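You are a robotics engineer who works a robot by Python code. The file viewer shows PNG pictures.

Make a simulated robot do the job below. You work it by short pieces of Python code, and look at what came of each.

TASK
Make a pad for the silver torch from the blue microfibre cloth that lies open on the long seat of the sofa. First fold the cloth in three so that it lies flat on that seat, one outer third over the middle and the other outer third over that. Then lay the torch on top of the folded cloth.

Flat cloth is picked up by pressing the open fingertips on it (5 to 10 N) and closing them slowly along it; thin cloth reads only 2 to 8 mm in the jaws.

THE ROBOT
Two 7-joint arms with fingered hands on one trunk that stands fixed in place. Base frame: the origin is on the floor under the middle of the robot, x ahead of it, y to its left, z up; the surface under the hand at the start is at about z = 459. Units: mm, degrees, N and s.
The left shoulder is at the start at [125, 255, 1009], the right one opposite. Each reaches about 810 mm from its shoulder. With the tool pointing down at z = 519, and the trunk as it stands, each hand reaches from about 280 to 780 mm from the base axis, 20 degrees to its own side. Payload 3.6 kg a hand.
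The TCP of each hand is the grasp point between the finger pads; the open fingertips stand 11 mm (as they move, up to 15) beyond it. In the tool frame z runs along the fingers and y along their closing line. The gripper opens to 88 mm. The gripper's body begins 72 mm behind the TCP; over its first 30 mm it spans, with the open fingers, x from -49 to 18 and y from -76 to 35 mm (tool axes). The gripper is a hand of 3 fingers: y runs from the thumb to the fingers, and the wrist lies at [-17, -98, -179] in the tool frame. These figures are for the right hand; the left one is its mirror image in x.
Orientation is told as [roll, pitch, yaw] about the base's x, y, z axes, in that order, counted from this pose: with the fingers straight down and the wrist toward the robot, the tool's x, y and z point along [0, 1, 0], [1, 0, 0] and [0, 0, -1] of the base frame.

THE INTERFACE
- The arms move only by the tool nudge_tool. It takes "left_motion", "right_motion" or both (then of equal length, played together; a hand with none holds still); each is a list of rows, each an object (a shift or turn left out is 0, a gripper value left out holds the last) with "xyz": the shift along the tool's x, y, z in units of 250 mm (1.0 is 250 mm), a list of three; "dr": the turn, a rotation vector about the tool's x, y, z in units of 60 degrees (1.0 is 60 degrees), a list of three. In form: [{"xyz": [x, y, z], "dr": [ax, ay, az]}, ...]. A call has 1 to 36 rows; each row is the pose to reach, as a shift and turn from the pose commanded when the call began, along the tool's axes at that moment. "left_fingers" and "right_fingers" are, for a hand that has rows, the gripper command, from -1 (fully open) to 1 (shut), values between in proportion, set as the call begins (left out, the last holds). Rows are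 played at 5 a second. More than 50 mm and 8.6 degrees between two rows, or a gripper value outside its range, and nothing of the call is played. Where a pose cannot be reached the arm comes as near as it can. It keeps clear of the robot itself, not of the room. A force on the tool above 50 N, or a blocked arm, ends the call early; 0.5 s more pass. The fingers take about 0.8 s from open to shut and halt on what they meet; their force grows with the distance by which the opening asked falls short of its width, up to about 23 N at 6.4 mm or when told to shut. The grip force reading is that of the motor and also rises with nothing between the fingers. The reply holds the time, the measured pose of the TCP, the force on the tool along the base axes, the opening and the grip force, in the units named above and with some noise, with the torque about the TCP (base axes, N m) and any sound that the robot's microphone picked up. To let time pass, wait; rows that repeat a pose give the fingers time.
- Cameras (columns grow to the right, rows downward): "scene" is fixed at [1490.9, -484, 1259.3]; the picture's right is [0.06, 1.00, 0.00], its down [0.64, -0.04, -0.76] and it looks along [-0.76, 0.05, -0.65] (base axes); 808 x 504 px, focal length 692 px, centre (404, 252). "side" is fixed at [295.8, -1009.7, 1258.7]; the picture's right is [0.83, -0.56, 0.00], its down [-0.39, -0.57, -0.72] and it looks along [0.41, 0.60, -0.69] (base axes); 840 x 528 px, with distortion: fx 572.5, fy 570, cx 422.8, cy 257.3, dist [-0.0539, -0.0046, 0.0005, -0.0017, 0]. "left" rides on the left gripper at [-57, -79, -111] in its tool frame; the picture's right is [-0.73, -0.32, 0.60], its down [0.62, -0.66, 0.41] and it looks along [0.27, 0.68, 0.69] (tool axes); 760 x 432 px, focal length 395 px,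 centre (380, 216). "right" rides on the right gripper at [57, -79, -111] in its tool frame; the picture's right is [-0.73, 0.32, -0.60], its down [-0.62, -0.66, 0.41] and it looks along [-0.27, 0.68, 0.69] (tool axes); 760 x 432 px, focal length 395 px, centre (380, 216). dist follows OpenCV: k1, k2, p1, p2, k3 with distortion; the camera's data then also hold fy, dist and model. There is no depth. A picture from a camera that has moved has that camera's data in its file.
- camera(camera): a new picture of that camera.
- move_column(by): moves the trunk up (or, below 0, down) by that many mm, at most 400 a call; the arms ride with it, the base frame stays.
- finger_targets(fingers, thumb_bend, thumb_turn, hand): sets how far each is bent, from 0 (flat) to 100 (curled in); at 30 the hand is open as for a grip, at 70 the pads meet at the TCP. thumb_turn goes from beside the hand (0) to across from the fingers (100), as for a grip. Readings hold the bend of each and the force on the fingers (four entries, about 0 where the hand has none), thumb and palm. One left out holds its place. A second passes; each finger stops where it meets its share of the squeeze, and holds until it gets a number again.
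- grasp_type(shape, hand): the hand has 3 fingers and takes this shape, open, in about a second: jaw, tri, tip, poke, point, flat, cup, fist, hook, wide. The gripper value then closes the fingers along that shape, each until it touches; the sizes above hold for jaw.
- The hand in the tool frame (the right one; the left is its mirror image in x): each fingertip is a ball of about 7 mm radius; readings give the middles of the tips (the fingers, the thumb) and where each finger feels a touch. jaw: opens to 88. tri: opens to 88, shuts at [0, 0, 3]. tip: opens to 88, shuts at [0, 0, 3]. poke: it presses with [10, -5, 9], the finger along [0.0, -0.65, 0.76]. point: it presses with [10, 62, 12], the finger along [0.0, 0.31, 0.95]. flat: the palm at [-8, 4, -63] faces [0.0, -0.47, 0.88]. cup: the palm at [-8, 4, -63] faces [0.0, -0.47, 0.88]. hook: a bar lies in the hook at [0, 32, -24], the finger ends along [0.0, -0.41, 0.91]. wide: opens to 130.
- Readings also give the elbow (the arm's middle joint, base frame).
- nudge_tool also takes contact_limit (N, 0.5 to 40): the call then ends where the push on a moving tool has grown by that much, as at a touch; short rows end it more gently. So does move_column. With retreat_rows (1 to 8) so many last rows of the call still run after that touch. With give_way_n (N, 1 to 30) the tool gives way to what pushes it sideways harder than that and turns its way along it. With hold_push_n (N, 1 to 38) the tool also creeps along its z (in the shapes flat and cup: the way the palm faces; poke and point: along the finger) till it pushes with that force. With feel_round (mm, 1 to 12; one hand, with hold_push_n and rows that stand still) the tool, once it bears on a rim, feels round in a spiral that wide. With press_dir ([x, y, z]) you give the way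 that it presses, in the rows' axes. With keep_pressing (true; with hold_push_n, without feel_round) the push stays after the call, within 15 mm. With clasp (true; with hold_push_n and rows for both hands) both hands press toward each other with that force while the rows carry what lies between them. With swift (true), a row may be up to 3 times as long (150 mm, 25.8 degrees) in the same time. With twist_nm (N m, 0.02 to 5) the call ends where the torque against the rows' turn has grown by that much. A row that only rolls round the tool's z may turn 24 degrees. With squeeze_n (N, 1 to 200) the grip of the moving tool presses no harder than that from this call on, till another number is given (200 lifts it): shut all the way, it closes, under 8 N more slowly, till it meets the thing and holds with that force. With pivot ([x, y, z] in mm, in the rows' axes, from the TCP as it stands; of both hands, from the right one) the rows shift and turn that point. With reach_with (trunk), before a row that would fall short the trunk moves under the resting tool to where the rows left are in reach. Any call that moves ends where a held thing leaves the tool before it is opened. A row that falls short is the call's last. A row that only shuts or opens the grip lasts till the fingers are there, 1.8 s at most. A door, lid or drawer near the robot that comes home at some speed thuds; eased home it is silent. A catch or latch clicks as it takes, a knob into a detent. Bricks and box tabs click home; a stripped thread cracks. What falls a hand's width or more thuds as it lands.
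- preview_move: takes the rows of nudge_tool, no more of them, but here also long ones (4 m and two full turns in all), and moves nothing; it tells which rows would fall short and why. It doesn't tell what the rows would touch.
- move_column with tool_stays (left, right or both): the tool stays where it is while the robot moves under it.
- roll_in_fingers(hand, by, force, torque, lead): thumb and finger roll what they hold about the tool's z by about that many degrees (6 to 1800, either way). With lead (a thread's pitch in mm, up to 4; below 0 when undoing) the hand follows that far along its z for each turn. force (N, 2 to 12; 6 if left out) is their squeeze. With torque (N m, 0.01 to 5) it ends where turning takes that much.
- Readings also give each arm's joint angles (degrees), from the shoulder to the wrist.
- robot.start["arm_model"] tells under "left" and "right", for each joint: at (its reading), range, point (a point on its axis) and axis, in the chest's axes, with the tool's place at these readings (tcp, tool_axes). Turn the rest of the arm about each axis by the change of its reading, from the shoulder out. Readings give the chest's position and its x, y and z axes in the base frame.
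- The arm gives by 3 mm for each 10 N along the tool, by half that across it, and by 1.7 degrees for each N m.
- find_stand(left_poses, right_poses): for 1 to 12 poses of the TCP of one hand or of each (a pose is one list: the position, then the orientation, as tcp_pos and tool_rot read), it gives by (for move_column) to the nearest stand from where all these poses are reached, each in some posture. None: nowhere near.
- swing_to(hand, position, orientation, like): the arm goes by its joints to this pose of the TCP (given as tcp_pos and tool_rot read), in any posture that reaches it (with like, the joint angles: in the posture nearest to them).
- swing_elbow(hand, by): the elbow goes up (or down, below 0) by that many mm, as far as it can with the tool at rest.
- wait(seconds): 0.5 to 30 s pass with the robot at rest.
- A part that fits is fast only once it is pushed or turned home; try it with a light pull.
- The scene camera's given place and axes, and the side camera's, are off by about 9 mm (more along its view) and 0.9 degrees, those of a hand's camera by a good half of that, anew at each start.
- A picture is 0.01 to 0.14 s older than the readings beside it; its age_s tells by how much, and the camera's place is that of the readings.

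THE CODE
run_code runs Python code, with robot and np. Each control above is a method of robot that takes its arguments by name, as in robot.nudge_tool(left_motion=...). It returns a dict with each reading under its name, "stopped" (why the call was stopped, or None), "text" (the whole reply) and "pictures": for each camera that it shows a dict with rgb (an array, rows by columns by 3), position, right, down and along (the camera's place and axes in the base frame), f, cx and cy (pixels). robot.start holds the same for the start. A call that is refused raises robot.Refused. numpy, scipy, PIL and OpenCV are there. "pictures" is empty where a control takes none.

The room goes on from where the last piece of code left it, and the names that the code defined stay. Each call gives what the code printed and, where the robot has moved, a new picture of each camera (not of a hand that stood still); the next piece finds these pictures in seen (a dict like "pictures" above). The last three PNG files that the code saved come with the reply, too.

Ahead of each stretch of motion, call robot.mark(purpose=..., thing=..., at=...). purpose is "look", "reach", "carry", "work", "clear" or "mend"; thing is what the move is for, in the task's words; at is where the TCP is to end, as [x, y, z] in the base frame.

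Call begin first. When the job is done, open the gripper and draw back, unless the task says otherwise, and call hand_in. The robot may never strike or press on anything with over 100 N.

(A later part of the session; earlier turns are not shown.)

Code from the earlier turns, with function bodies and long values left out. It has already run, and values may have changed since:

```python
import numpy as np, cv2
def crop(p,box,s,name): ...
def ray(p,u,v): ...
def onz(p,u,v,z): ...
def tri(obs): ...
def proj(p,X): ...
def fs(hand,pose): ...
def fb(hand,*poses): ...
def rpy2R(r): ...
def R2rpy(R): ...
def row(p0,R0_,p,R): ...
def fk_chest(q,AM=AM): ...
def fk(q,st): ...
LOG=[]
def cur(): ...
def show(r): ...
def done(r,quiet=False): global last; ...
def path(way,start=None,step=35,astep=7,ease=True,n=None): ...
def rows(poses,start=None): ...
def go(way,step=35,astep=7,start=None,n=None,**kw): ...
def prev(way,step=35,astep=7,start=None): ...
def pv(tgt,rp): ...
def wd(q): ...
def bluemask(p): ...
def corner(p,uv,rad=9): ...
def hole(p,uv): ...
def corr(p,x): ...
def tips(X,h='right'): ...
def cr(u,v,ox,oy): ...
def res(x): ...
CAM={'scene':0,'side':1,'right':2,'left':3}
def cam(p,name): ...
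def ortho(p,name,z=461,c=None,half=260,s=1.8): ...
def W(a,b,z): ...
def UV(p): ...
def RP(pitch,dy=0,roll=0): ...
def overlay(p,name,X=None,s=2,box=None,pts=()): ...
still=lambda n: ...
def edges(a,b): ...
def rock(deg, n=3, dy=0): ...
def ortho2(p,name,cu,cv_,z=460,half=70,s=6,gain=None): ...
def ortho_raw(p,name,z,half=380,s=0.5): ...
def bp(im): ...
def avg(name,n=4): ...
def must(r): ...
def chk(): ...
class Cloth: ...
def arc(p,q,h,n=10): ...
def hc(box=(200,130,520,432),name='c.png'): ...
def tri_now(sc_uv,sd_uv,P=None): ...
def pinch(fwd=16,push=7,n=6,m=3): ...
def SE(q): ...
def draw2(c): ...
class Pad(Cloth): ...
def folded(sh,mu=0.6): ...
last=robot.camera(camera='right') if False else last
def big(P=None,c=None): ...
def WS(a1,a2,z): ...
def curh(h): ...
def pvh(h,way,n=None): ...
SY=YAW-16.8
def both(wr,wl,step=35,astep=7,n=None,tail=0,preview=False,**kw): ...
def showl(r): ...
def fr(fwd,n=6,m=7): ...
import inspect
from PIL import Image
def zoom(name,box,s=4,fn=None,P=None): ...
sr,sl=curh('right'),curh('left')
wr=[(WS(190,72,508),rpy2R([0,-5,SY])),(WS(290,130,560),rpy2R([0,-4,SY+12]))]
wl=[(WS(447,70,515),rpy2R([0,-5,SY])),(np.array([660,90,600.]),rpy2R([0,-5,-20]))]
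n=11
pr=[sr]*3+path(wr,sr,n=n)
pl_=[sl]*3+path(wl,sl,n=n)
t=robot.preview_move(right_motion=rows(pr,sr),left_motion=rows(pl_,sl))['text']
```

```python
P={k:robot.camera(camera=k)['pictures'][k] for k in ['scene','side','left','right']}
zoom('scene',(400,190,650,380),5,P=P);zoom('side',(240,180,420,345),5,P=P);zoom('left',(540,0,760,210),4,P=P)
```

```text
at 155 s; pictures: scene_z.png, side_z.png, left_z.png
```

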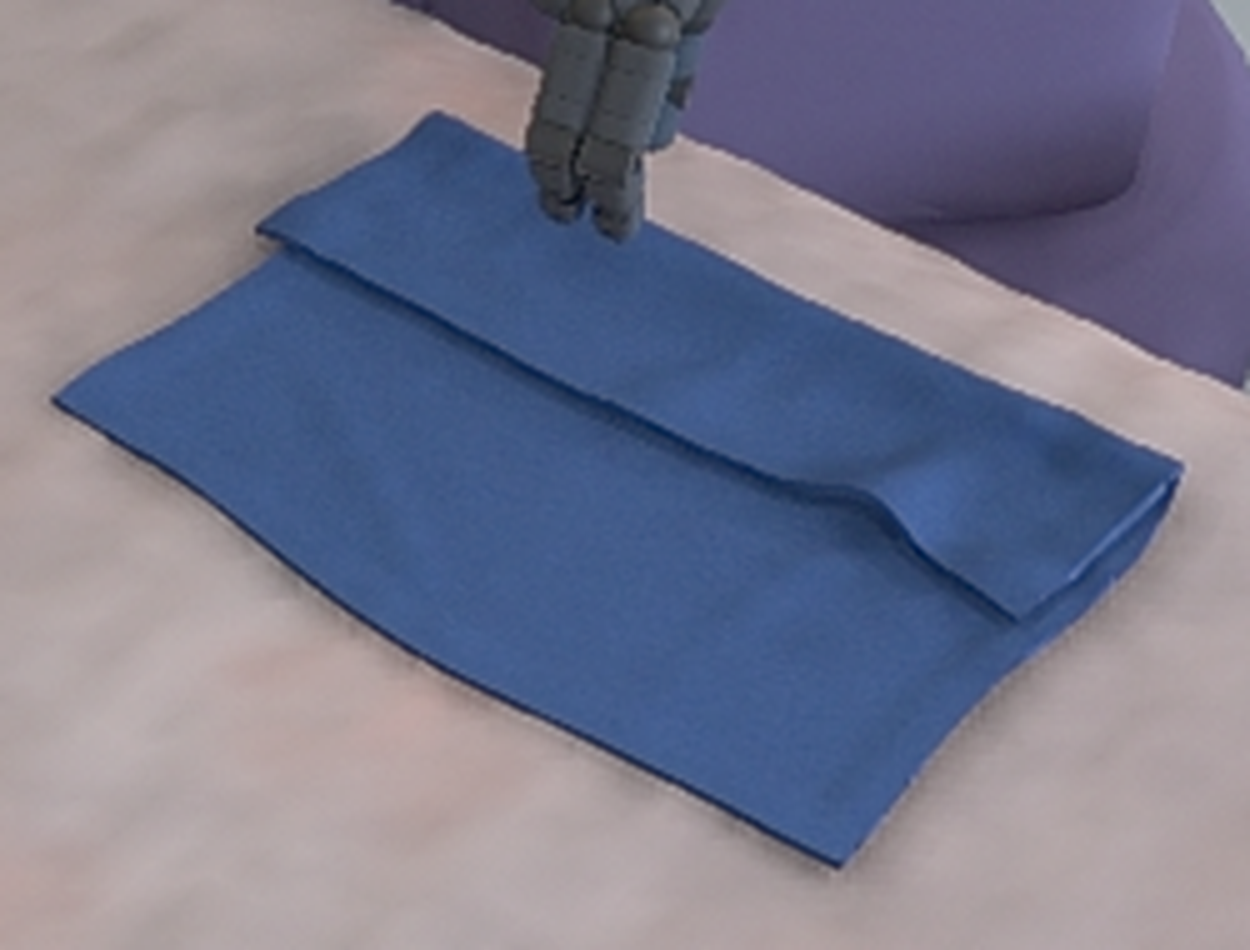

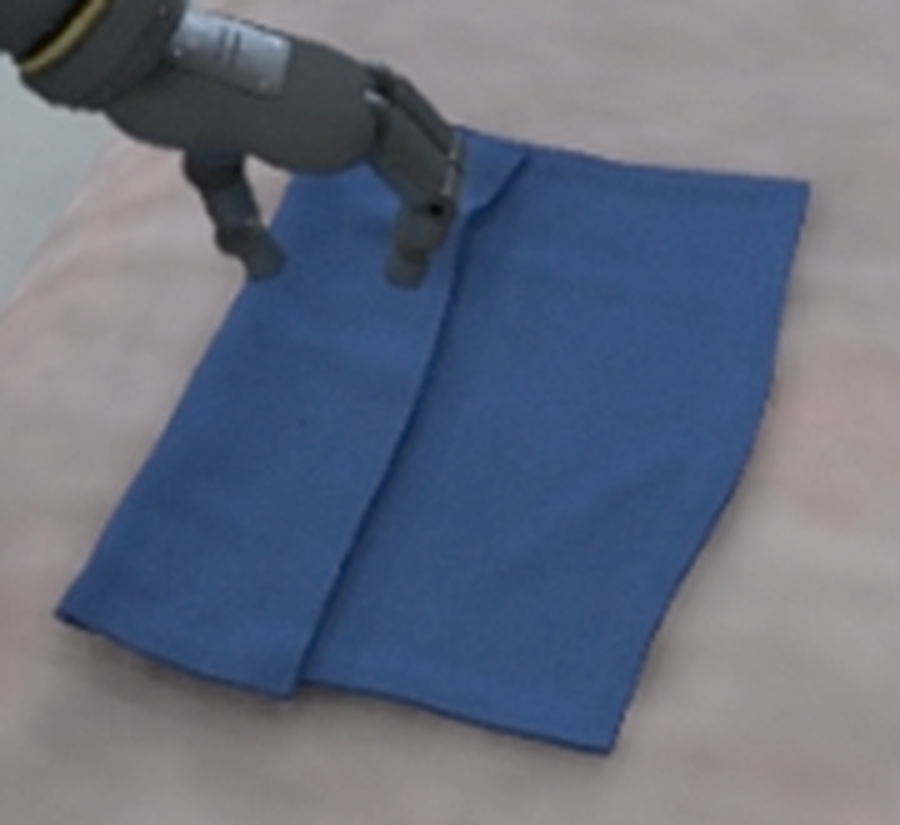

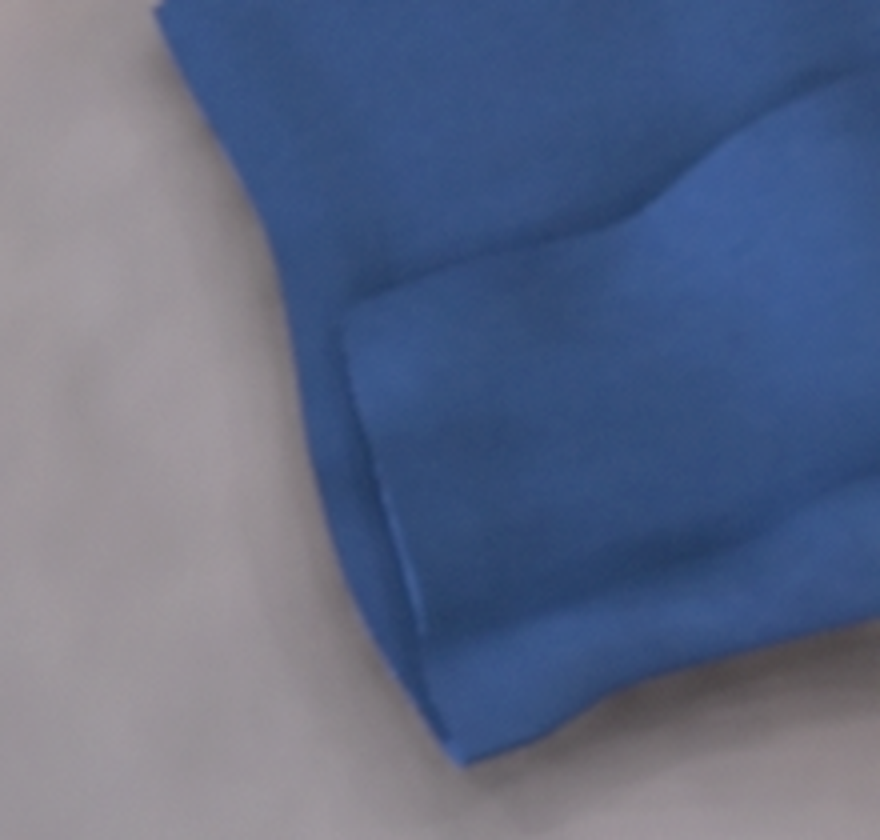

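```python
def Z(box,s,x,y): return (box[0]+(x+.5)/s-.5,box[1]+(y+.5)/s-.5)
bs,bd,bl=(400,190),(240,180),(540,0)
def T(**kw):
    X,e=tri([(cam(P[k],k),*kw[k]) for k in kw]);return np.round(SE(UV(X))),round(X[2],1),e
print(CAM)
print('C',T(scene=Z(bs,5,840,868),side=Z(bd,5,808,184)))
print('D',T(scene=Z(bs,5,52,402),side=Z(bd,5,612,752)))
print('flapR',T(scene=Z(bs,5,257,232),side=Z(bd,5,290,698)))
print('flapL',T(scene=Z(bs,5,1020,620),side=Z(bd,5,528,152)))
print('foldR',T(scene=Z(bs,5,435,112),side=Z(bd,5,56,612)))
print('ripple',T(scene=Z(bs,5,868,492),side=Z(bd,5,468,215)))
def rawT(**kw):
    X,e=tri([((cam(P[k],k) if k in CAM else P[k]),*kw[k]) for k in kw]);return np.round(SE(UV(X))),round(X[2],1),e
print('foldL',rawT(scene=Z(bs,5,1184,466),left=Z(bl,4,466,768)))
print('flapL',rawT(scene=Z(bs,5,1020,620),left=Z(bl,4,341,322)))
print('C',rawT(scene=Z(bs,5,840,868),left=Z(bl,4,154,10)))
print('C r',rawT(scene=Z(bs,5,840,868),right=(214,38)))
def top(c=(310,170),half=220,z=461,P=None,names=('side','scene')):
    P=P or {k:robot.camera(camera=k)['pictures'][k] for k in names}
    for k,nm in zip(names,['a.png','b.png','c.png']):
        n=880;s=n/2/half;aa=half-(np.arange(n)+.5)/s
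        E2,E1=np.meshgrid(aa+c[1],aa+c[0],indexing='ij')
        o=WS(0,0,z);XY=o+E1[...,None]*(WS(1,0,z)-o)+E2[...,None]*(WS(0,1,z)-o)
        q=proj(cam(P[k],k) if k in CAM else P[k],XY.reshape(-1,3)).reshape(n,n,2).astype(np.float32)
        im=cv2.remap(P[k]['rgb'],q[...,0],q[...,1],cv2.INTER_CUBIC);im=(255*(im/255.)**0.7).astype(np.uint8)
        px=lambda a1,a2:(int((half-(a1-c[0]))*s),int((half-(a2-c[1]))*s))
        for g in range(-200,901,50):
            for h in range(-200,901,50): cv2.drawMarker(im,px(g,h),(255,255,0),cv2.MARKER_CROSS,7,1)
            cv2.putText(im,str(g),(px(g,0)[0]-12,12),0,0.4,(255,255,255),1);cv2.putText(im,str(g),(0,px(0,g)[1]+4),0,0.4,(255,255,255),1)
        Image.fromarray(im).save(nm)
    return P
_=top(P=P,names=('side','scene','right'))
```

```text
{'scene': 0, 'side': 1, 'right': 2, 'left': 3}
C (array([476., 268.]), np.float64(460.0), [0.4, 0.4])
D (array([154., 266.]), np.float64(459.5), [0.1, 0.1])
flapR (array([152., 148.]), np.float64(464.9), [0.4, 0.4])
flapL (array([466., 145.]), np.float64(467.4), [0.3, 0.3])
foldR (array([165.,  56.]), np.float64(476.3), [1.0, 1.0])
ripple (array([404., 139.]), np.float64(481.8), [0.2, 0.2])
foldL (array([473.,  50.]), np.float64(474.9), [0.7, 0.7])
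flapL (array([466., 147.]), np.float64(470.5), [1.0, 1.0])
C (array([475., 271.]), np.float64(462.8), [1.2, 1.2])
C r (array([476., 270.]), np.float64(461.1), [0.5, 0.5])
at 155 s; pictures: a.png, b.png, c.png
```

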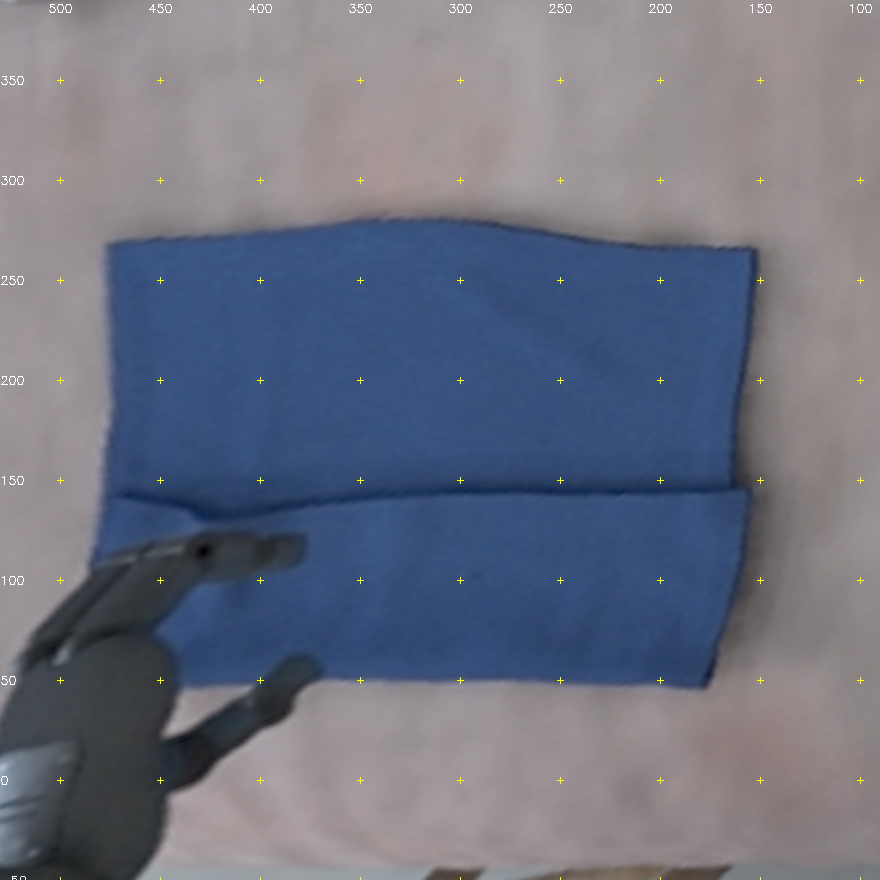

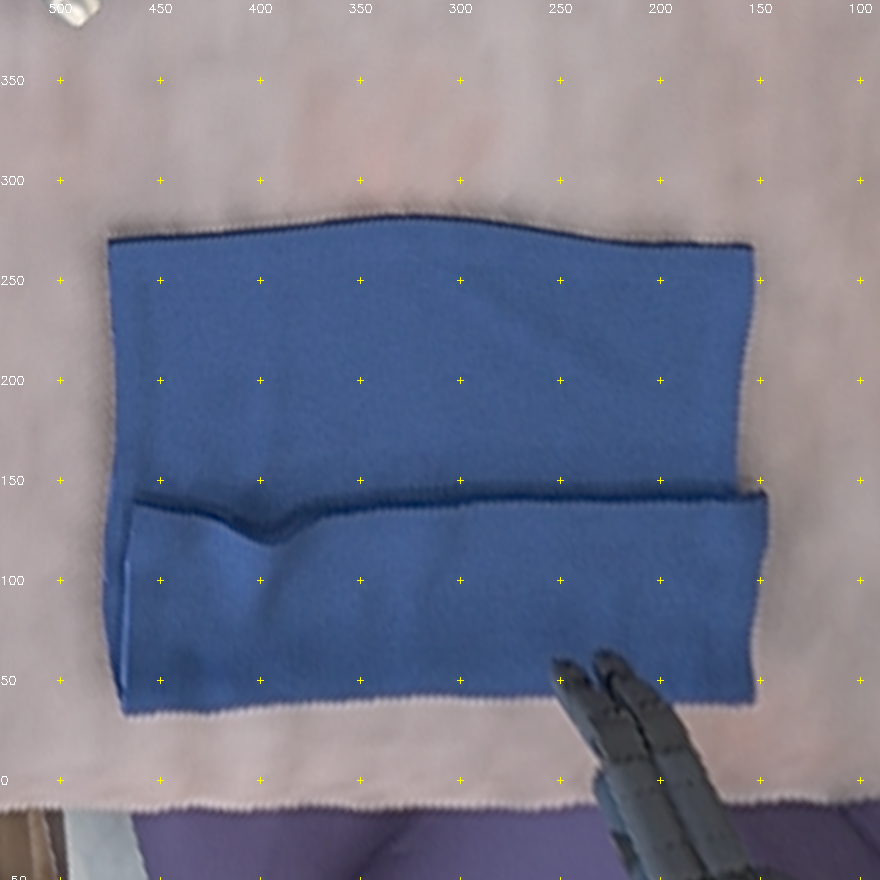

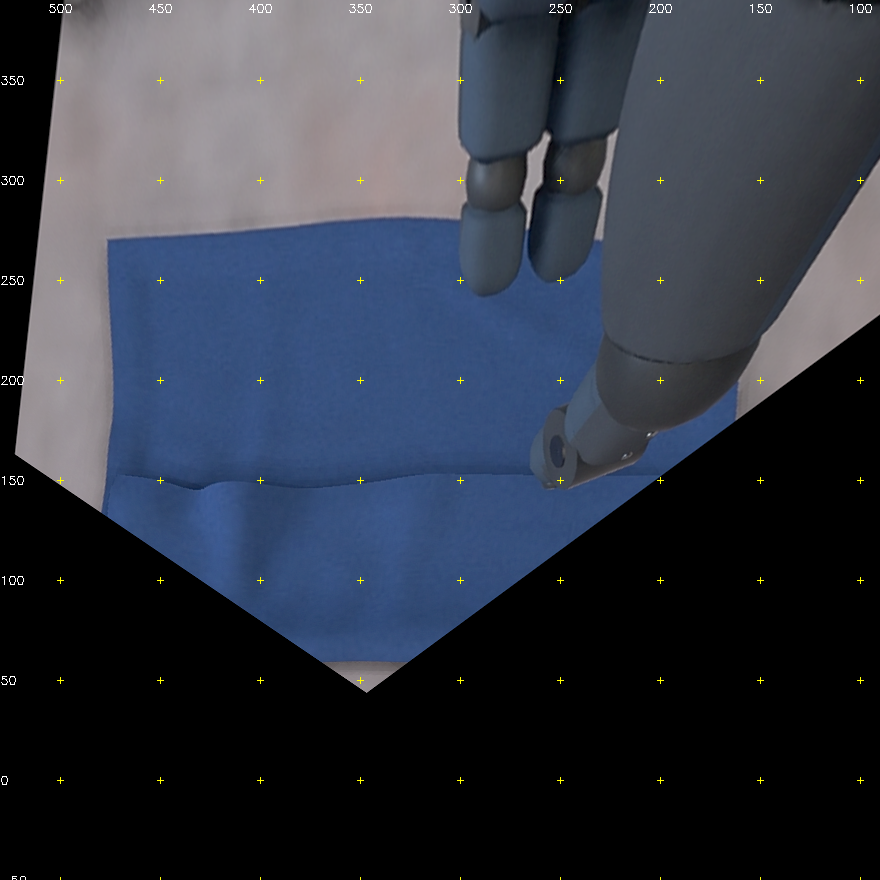

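```python
def at_tip(ptip,R,tip): return np.asarray(ptip)-R@np.asarray(tip,float)
E1=WS(1,0,0)-WS(0,0,0);E2=WS(0,1,0)-WS(0,0,0)
Rs=rpy2R([0,13,-30]);ft=[0,25.6,3.2]
p1=at_tip(WS(447,124,478),Rs,ft)
way=[(at_tip(WS(425,124,520),Rs,ft),Rs),(p1,Rs)]
prev(way)
robot.mark(purpose='reach',thing='blue microfibre cloth',at=list(map(float,p1)))
r=go(way,step=28,astep=6)
print(SE(UV(tips(last))),tips(last)[:,2])
if not r['stopped']:
    robot.mark(purpose='work',thing='blue microfibre cloth',at=list(map(float,p1+E1*13)))
    d=Rs.T@E1
    rr=still(3)+[{'xyz':list(d*13*k/250),'dr':[0,0,0]} for k in (0.2,0.5,0.8,1)]
    r=done(robot.nudge_tool(right_motion=rr,hold_push_n=3))
    print(SE(UV(tips(last))),tips(last)[:,2])
P=top();zoom('scene',(400,190,650,380),5,P=P)
```

```text
every row is in reach
right fingertips at the last pose, as now bent (base frame): [[693.0, -101.0, 480.0], [683.0, -119.0, 480.0], [643.0, -85.0, 493.0]]
t 157.0 stop None pos [665.9, -99.3, 487.5] rot [0.1, 12.8, -29.9] F [0.2, 1.0, -0.8] M [0.0, 0.01, -0.01] w 38.4 gf 0.1
   bend [53.0, 53.0, 100.0] ff [0.1, 0.0, 0.0, 0.0, 0.1, 0.0] tips [[10.1, 26.7, 3.4], [-10.3, 26.3, 3.0], [0.1, -27.4, 1.0]] q [58.4, -0.1, -32.1, 89.2, -5.6, -102.6, 58.3]
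[[457.1 121.4]
 [437.4 126.5]
 [433.6  73.7]] [478.3 478.7 492.6]
t 158.8 stop None pos [673.8, -89.2, 483.3] rot [0.0, 12.5, -30.0] F [-1.6, -2.1, 3.1] M [-0.04, 0.0, -0.08] w 36.5 gf 0.0
   bend [54.0, 53.0, 100.0] ff [0.0, 0.1, 0.0, 0.0, 0.0, 0.0] tips [[9.0, 25.2, 4.4], [-10.3, 25.2, 3.3], [0.2, -26.8, 3.2]] q [59.6, -1.6, -32.4, 85.4, -6.3, -100.8, 59.0]
[[468.3 118.5]
 [449.8 123.8]
 [446.5  72.1]] [473.6 474.6 486. ]
at 159 s; pictures: scene, right, side, a.png, b.png, scene_z.png
```

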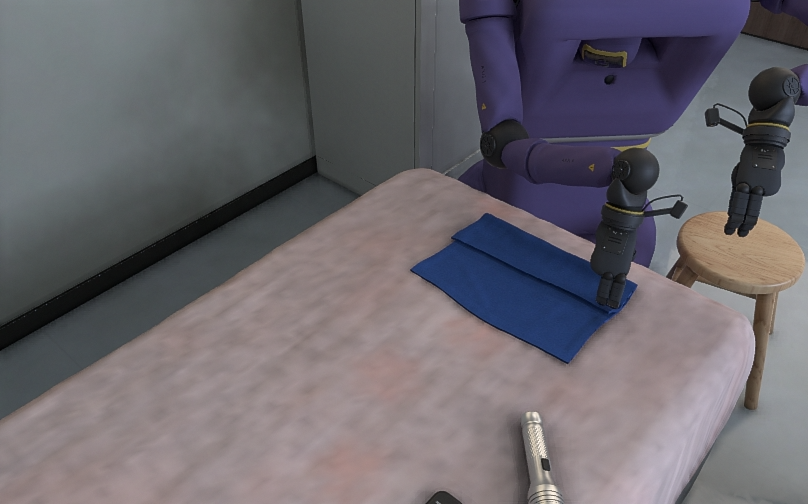

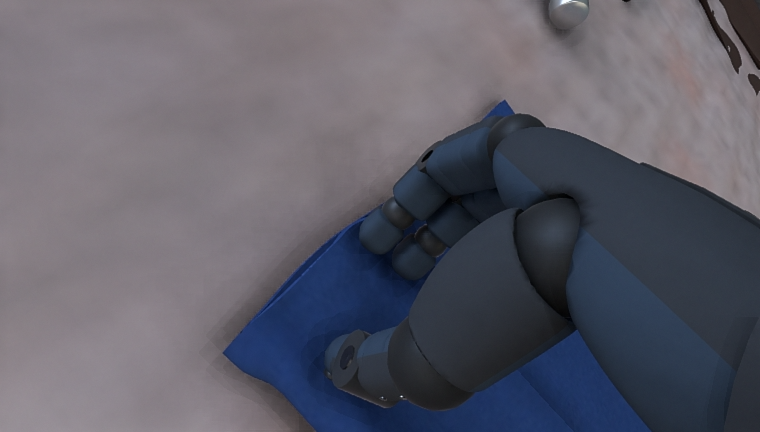

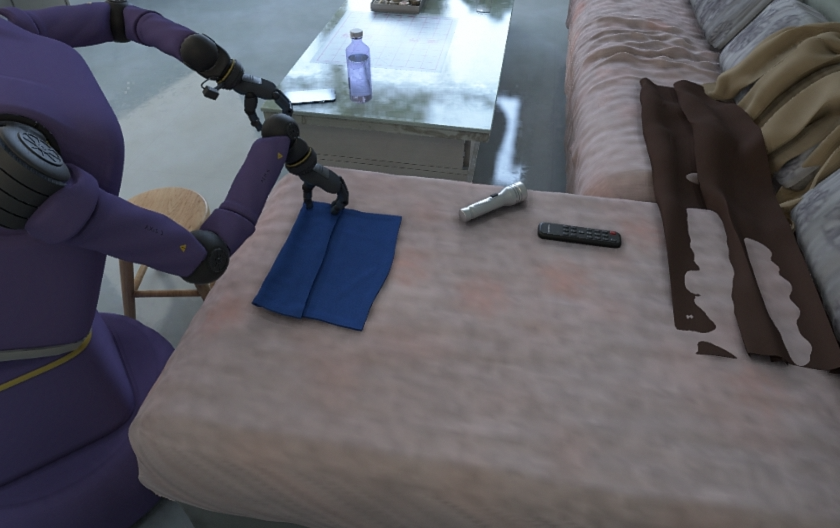

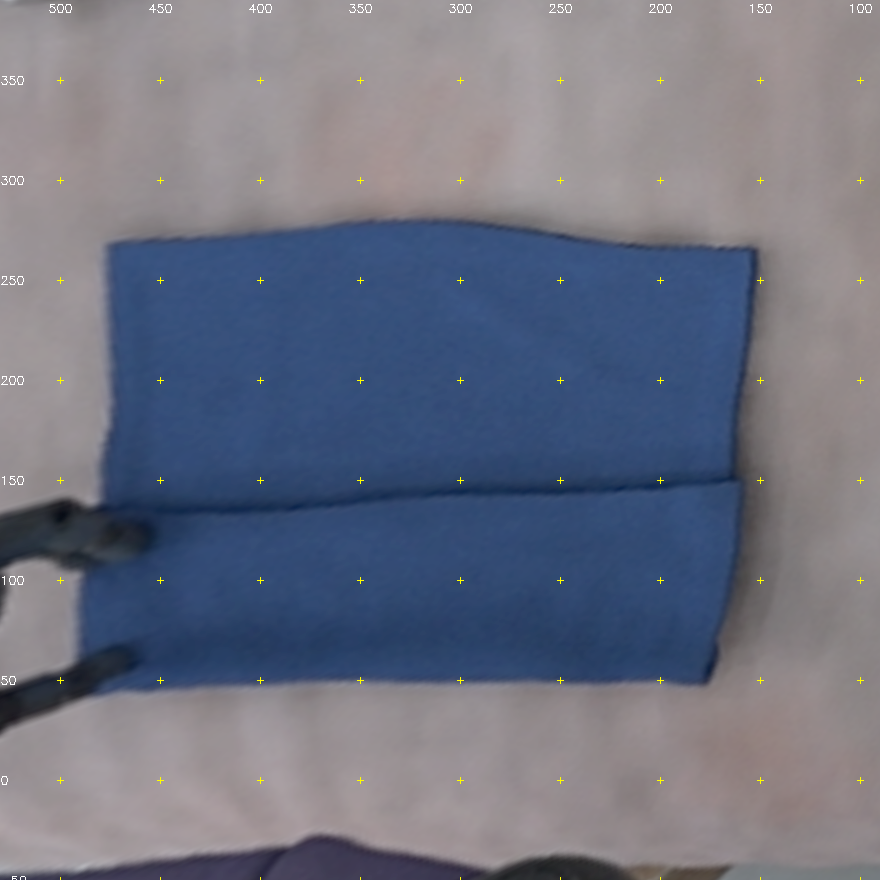

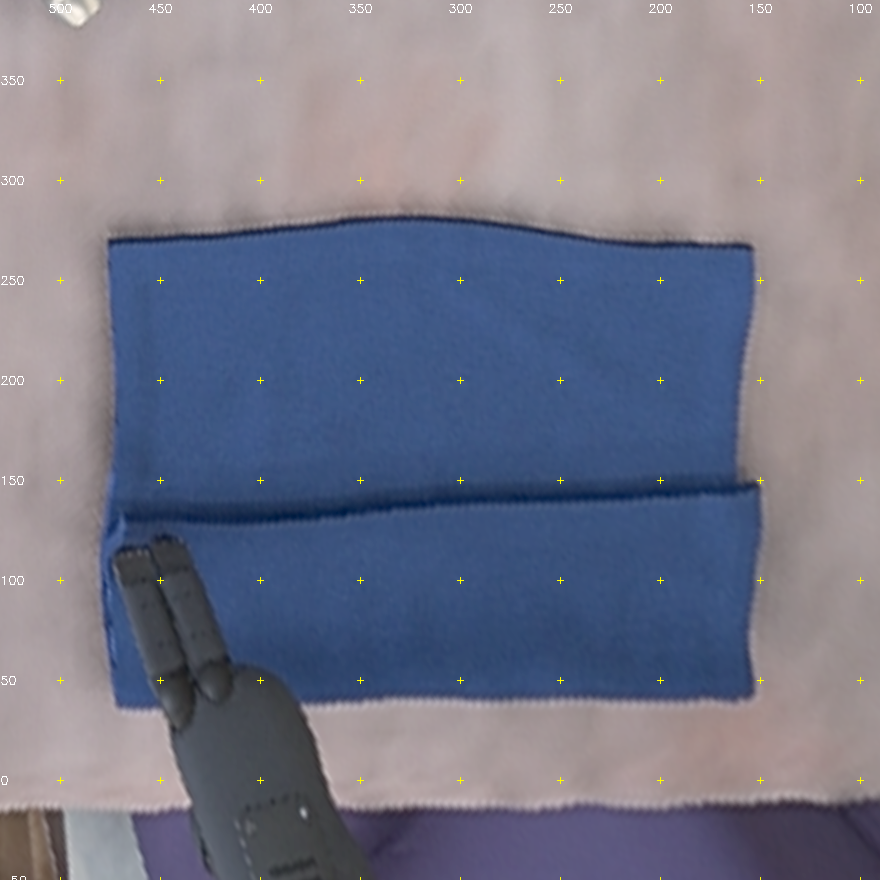

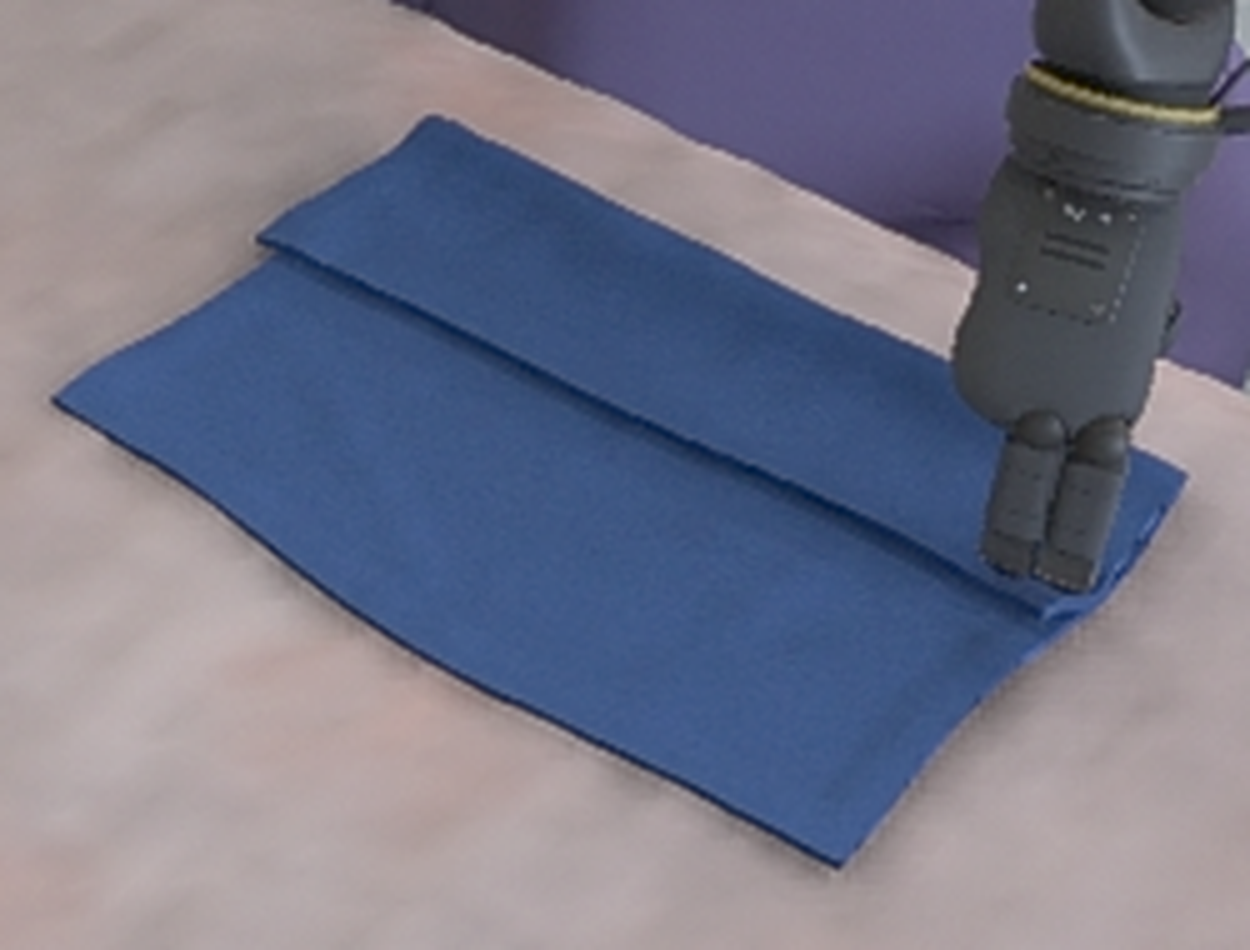

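```python
for i in [37,38,39,44,45,46,49,50,51,59,60,65,66]: print(i,LOG[i]['time'],LOG[i]['right_fingertips'],LOG[i]['right_wrist_force'])
Cc=np.array([476,269.5]);dg=np.array([0.711,0.703])
Rc=rpy2R([0,0,0]);tc=Cc-dg*(22+25.6)
p0,R0=cur()
way=[(p0+[0,0,22]+E2*8,rpy2R([0,10,-26])),(WS(*(tc-[0,25]),505),rpy2R([0,2,-5])),(WS(*tc,480),Rc)]
prev(way)
robot.mark(purpose='reach',thing='blue microfibre cloth',at=list(map(float,WS(*tc,472))))
r=go(way,step=24,astep=5)
print(SE(UV(tips(last))),tips(last)[:,2])
def tipview(c,half=70,names=('right','scene'),z=461,P=None):
    P=P or {k:robot.camera(camera=k)['pictures'][k] for k in names}
    top(c=c,half=half,z=z,P=P,names=names)
    for nm,k in zip(['a.png','b.png','c.png'],names):
        im=np.array(Image.open(nm));s=880/2/half
        for t in SE(UV(tips(last))): cv2.circle(im,(int((half-(t[0]-c[0]))*s),int((half-(t[1]-c[1]))*s)),int(7*s),(255,0,0),1)
        Image.fromarray(im).save(nm)
    return P
_=tipview((440,235),90)
```

```text
37 61.3 [[10.4, 23.0, 2.9], [-10.0, 23.0, 2.9], [0.5, -25.0, 3.1]] [-2.4, 1.0, 8.6]
38 62.9 [[9.7, 10.7, 4.0], [-10.0, 11.2, 3.9], [0.5, -25.0, 3.1]] [3.7, -2.0, 9.7]
39 64.4 [[10.6, 3.4, 2.6], [-9.2, 3.5, 2.3], [1.1, -11.1, 0.9]] [2.0, -1.6, 7.2]
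44 84.0 [[10.5, 20.9, 2.5], [-10.0, 19.9, 3.3], [0.5, -21.8, 2.7]] [-3.0, -1.0, 8.8]
45 85.5 [[9.5, 8.0, 4.0], [-10.7, 6.5, 3.9], [0.6, -21.1, 2.7]] [3.2, -0.6, 6.4]
46 86.8 [[9.8, -2.2, 2.1], [-10.1, -1.9, 1.8], [-0.5, -6.5, -0.5]] [3.0, -1.6, 5.1]
49 91.0 [[10.5, 26.8, 4.1], [-10.0, 27.3, 3.0], [0.0, -27.9, 1.6]] [-0.6, -0.7, 8.0]
50 93.0 [[9.8, 7.6, 4.7], [-10.1, 8.3, 5.3], [0.0, -27.7, 3.0]] [4.3, -0.5, 6.3]
51 94.5 [[9.2, -0.3, 3.0], [-9.9, 0.7, 3.1], [1.1, -13.5, 1.7]] [2.6, -0.2, 6.9]
59 113.2 [[9.3, 22.2, 2.9], [-10.7, 21.4, 2.6], [0.3, -23.2, 2.4]] [-0.8, -0.1, 6.0]
60 116.0 [[10.4, 6.6, 3.7], [-10.0, 6.2, 3.7], [0.8, -9.7, 2.9]] [-0.7, -0.5, 2.8]
65 129.4 [[11.0, 22.3, 3.2], [-9.6, 22.8, 3.2], [0.7, -24.0, 2.1]] [-1.9, -0.2, 6.3]
66 132.3 [[9.7, 11.2, 3.0], [-10.0, 10.7, 2.6], [0.1, -5.1, 2.7]] [-0.7, 1.3, 3.3]
every row is in reach
right fingertips at the last pose, as now bent (base frame): [[820.0, -115.0, 506.0], [829.0, -132.0, 508.0], [780.0, -149.0, 498.0]]
t 163.1 stop None pos [803.1, -135.5, 505.0] rot [-6.1, -10.9, 30.7] F [0.2, 0.3, -0.2] M [0.04, 0.04, 0.0] w 37.0 gf 0.1
   bend [53.0, 53.0, 100.0] ff [0.0, 0.0, 0.1, 0.1, 0.0, 0.0] tips [[10.4, 25.7, 3.9], [-9.4, 26.1, 4.9], [0.0, -27.3, 2.1]] q [72.6, 17.4, -41.4, 71.2, 32.8, -50.1, 0.0]
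[[538.3 232.5]
 [524.7 246.9]
 [493.3 202.7]] [501.1 500.  502.9]
at 163 s; pictures: scene, right, side, a.png, b.png
```

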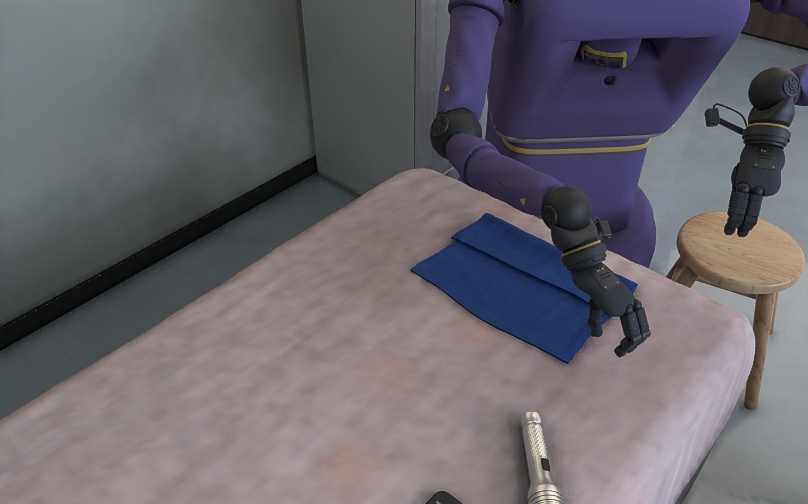

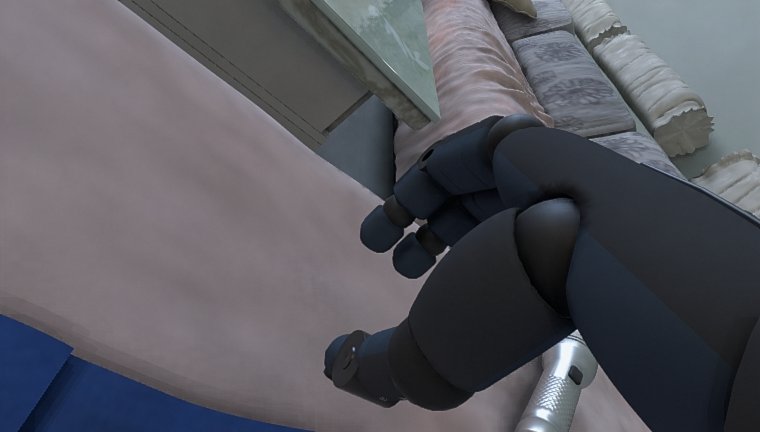

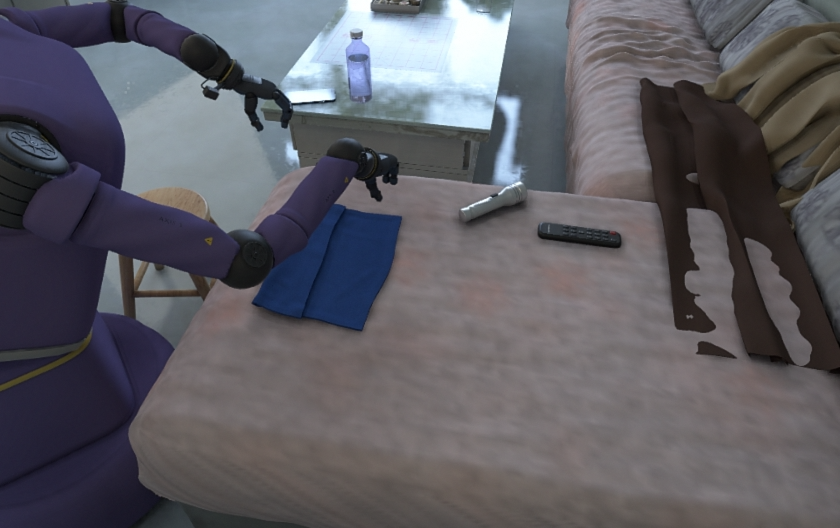

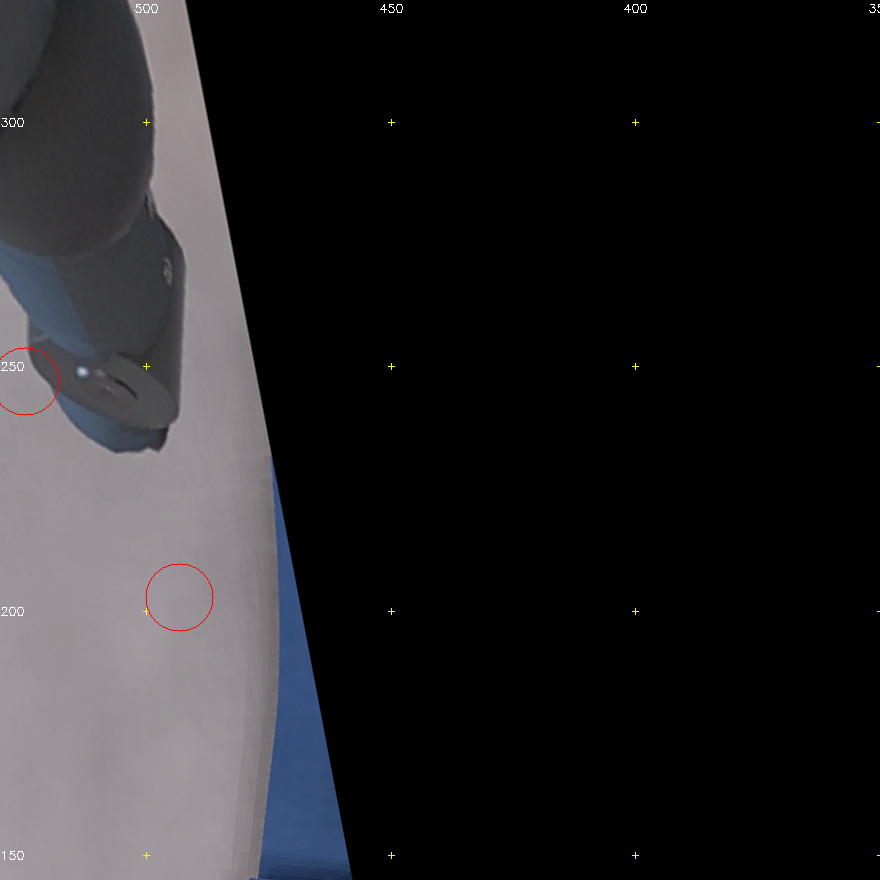

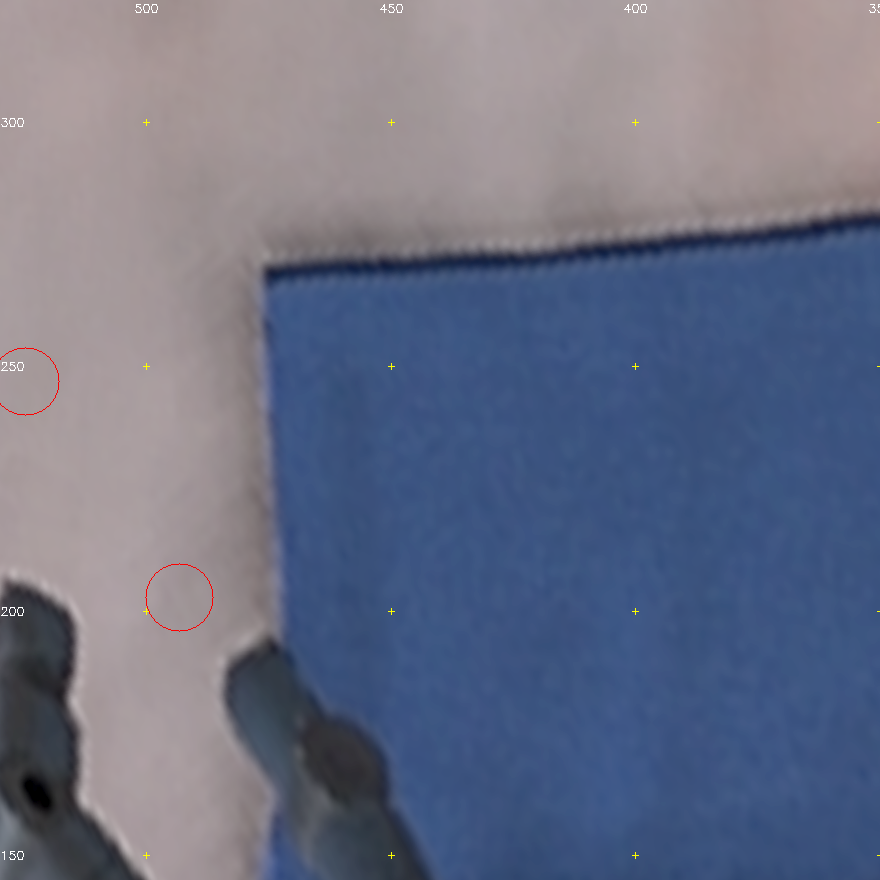

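```python
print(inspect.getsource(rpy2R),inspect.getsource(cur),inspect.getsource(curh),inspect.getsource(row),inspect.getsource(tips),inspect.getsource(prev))
R0=np.array([[0,1,0],[1,0,0],[0,0,-1.]]).T
print(np.round(rpy2R([0,0,0]),2),np.round(cur()[1],2))
print(tips(last), last['text'][:900])
import types
used=set()
for k,f in list(globals().items()):
    if isinstance(f,types.FunctionType):
        used|={n for n in f.__code__.co_names if n in globals() and not callable(globals()[n]) and not isinstance(globals()[n],types.ModuleType)}
print(sorted(used))
```

```text
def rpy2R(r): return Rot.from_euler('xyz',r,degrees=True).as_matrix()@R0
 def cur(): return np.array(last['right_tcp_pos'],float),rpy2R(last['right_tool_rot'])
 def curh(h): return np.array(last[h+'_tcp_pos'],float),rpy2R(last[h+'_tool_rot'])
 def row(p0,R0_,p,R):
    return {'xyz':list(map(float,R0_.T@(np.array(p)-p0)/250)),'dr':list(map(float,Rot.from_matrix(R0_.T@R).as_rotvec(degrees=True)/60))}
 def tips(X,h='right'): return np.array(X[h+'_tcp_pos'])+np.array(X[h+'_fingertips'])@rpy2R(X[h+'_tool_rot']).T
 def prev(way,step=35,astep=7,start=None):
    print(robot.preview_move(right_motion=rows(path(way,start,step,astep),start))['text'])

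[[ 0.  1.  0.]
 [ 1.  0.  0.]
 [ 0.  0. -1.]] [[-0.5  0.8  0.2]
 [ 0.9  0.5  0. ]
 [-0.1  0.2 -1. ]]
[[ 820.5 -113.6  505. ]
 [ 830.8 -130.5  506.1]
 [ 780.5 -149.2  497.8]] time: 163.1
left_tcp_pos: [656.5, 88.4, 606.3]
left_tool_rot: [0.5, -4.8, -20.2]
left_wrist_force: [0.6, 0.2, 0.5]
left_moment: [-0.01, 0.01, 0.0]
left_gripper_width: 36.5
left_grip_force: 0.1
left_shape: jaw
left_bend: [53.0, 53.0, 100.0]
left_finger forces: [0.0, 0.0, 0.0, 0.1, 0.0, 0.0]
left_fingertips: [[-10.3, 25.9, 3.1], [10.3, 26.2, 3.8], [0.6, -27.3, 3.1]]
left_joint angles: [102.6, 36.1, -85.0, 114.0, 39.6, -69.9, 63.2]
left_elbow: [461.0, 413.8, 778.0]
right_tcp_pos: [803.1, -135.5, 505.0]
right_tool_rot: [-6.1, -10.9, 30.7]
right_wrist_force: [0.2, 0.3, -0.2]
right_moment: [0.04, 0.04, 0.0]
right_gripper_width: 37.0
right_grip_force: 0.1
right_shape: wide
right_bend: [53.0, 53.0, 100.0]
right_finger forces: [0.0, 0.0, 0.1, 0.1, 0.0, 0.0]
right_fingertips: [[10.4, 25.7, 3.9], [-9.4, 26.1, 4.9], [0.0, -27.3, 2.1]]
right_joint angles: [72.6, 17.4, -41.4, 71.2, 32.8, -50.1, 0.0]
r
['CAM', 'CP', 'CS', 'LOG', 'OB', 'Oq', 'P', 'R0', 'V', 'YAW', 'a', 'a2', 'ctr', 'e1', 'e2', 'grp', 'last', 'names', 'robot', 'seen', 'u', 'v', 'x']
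at 163 s; pictures: none, as the robot has not moved
```

```python
Rc=rpy2R([0,0,0])
way=[(WS(*(tc+[12,-2]),496),rpy2R([-1,-2,6])),(WS(*tc,480),Rc)]
prev(way)
robot.mark(purpose='mend',thing='blue microfibre cloth',at=list(map(float,WS(*tc,480))))
r=go(way,step=22,astep=6)
print(SE(UV(tips(last))),tips(last)[:,2])
_=tipview((440,235),90)
```

```text
every row is in reach
right fingertips at the last pose, as now bent (base frame): [[788.0, -186.0, 477.0], [788.0, -206.0, 477.0], [735.0, -196.0, 479.0]]
t 165.1 stop None pos [760.9, -195.5, 479.9] rot [0.3, 0.1, 0.1] F [0.1, 0.6, 0.2] M [-0.01, -0.01, 0.02] w 37.0 gf 0.1
   bend [53.0, 53.0, 100.0] ff [0.1, 0.0, 0.0, 0.0, 0.0, 0.0] tips [[10.4, 25.7, 3.9], [-9.4, 26.1, 4.9], [0.0, -27.3, 2.1]] q [65.4, 18.4, -34.3, 79.9, 16.4, -69.9, 30.2]
[[466.1 245.5]
 [452.5 259.9]
 [421.1 215.7]] [476.  474.9 477.8]
at 165 s; pictures: scene, right, side, a.png, b.png
```

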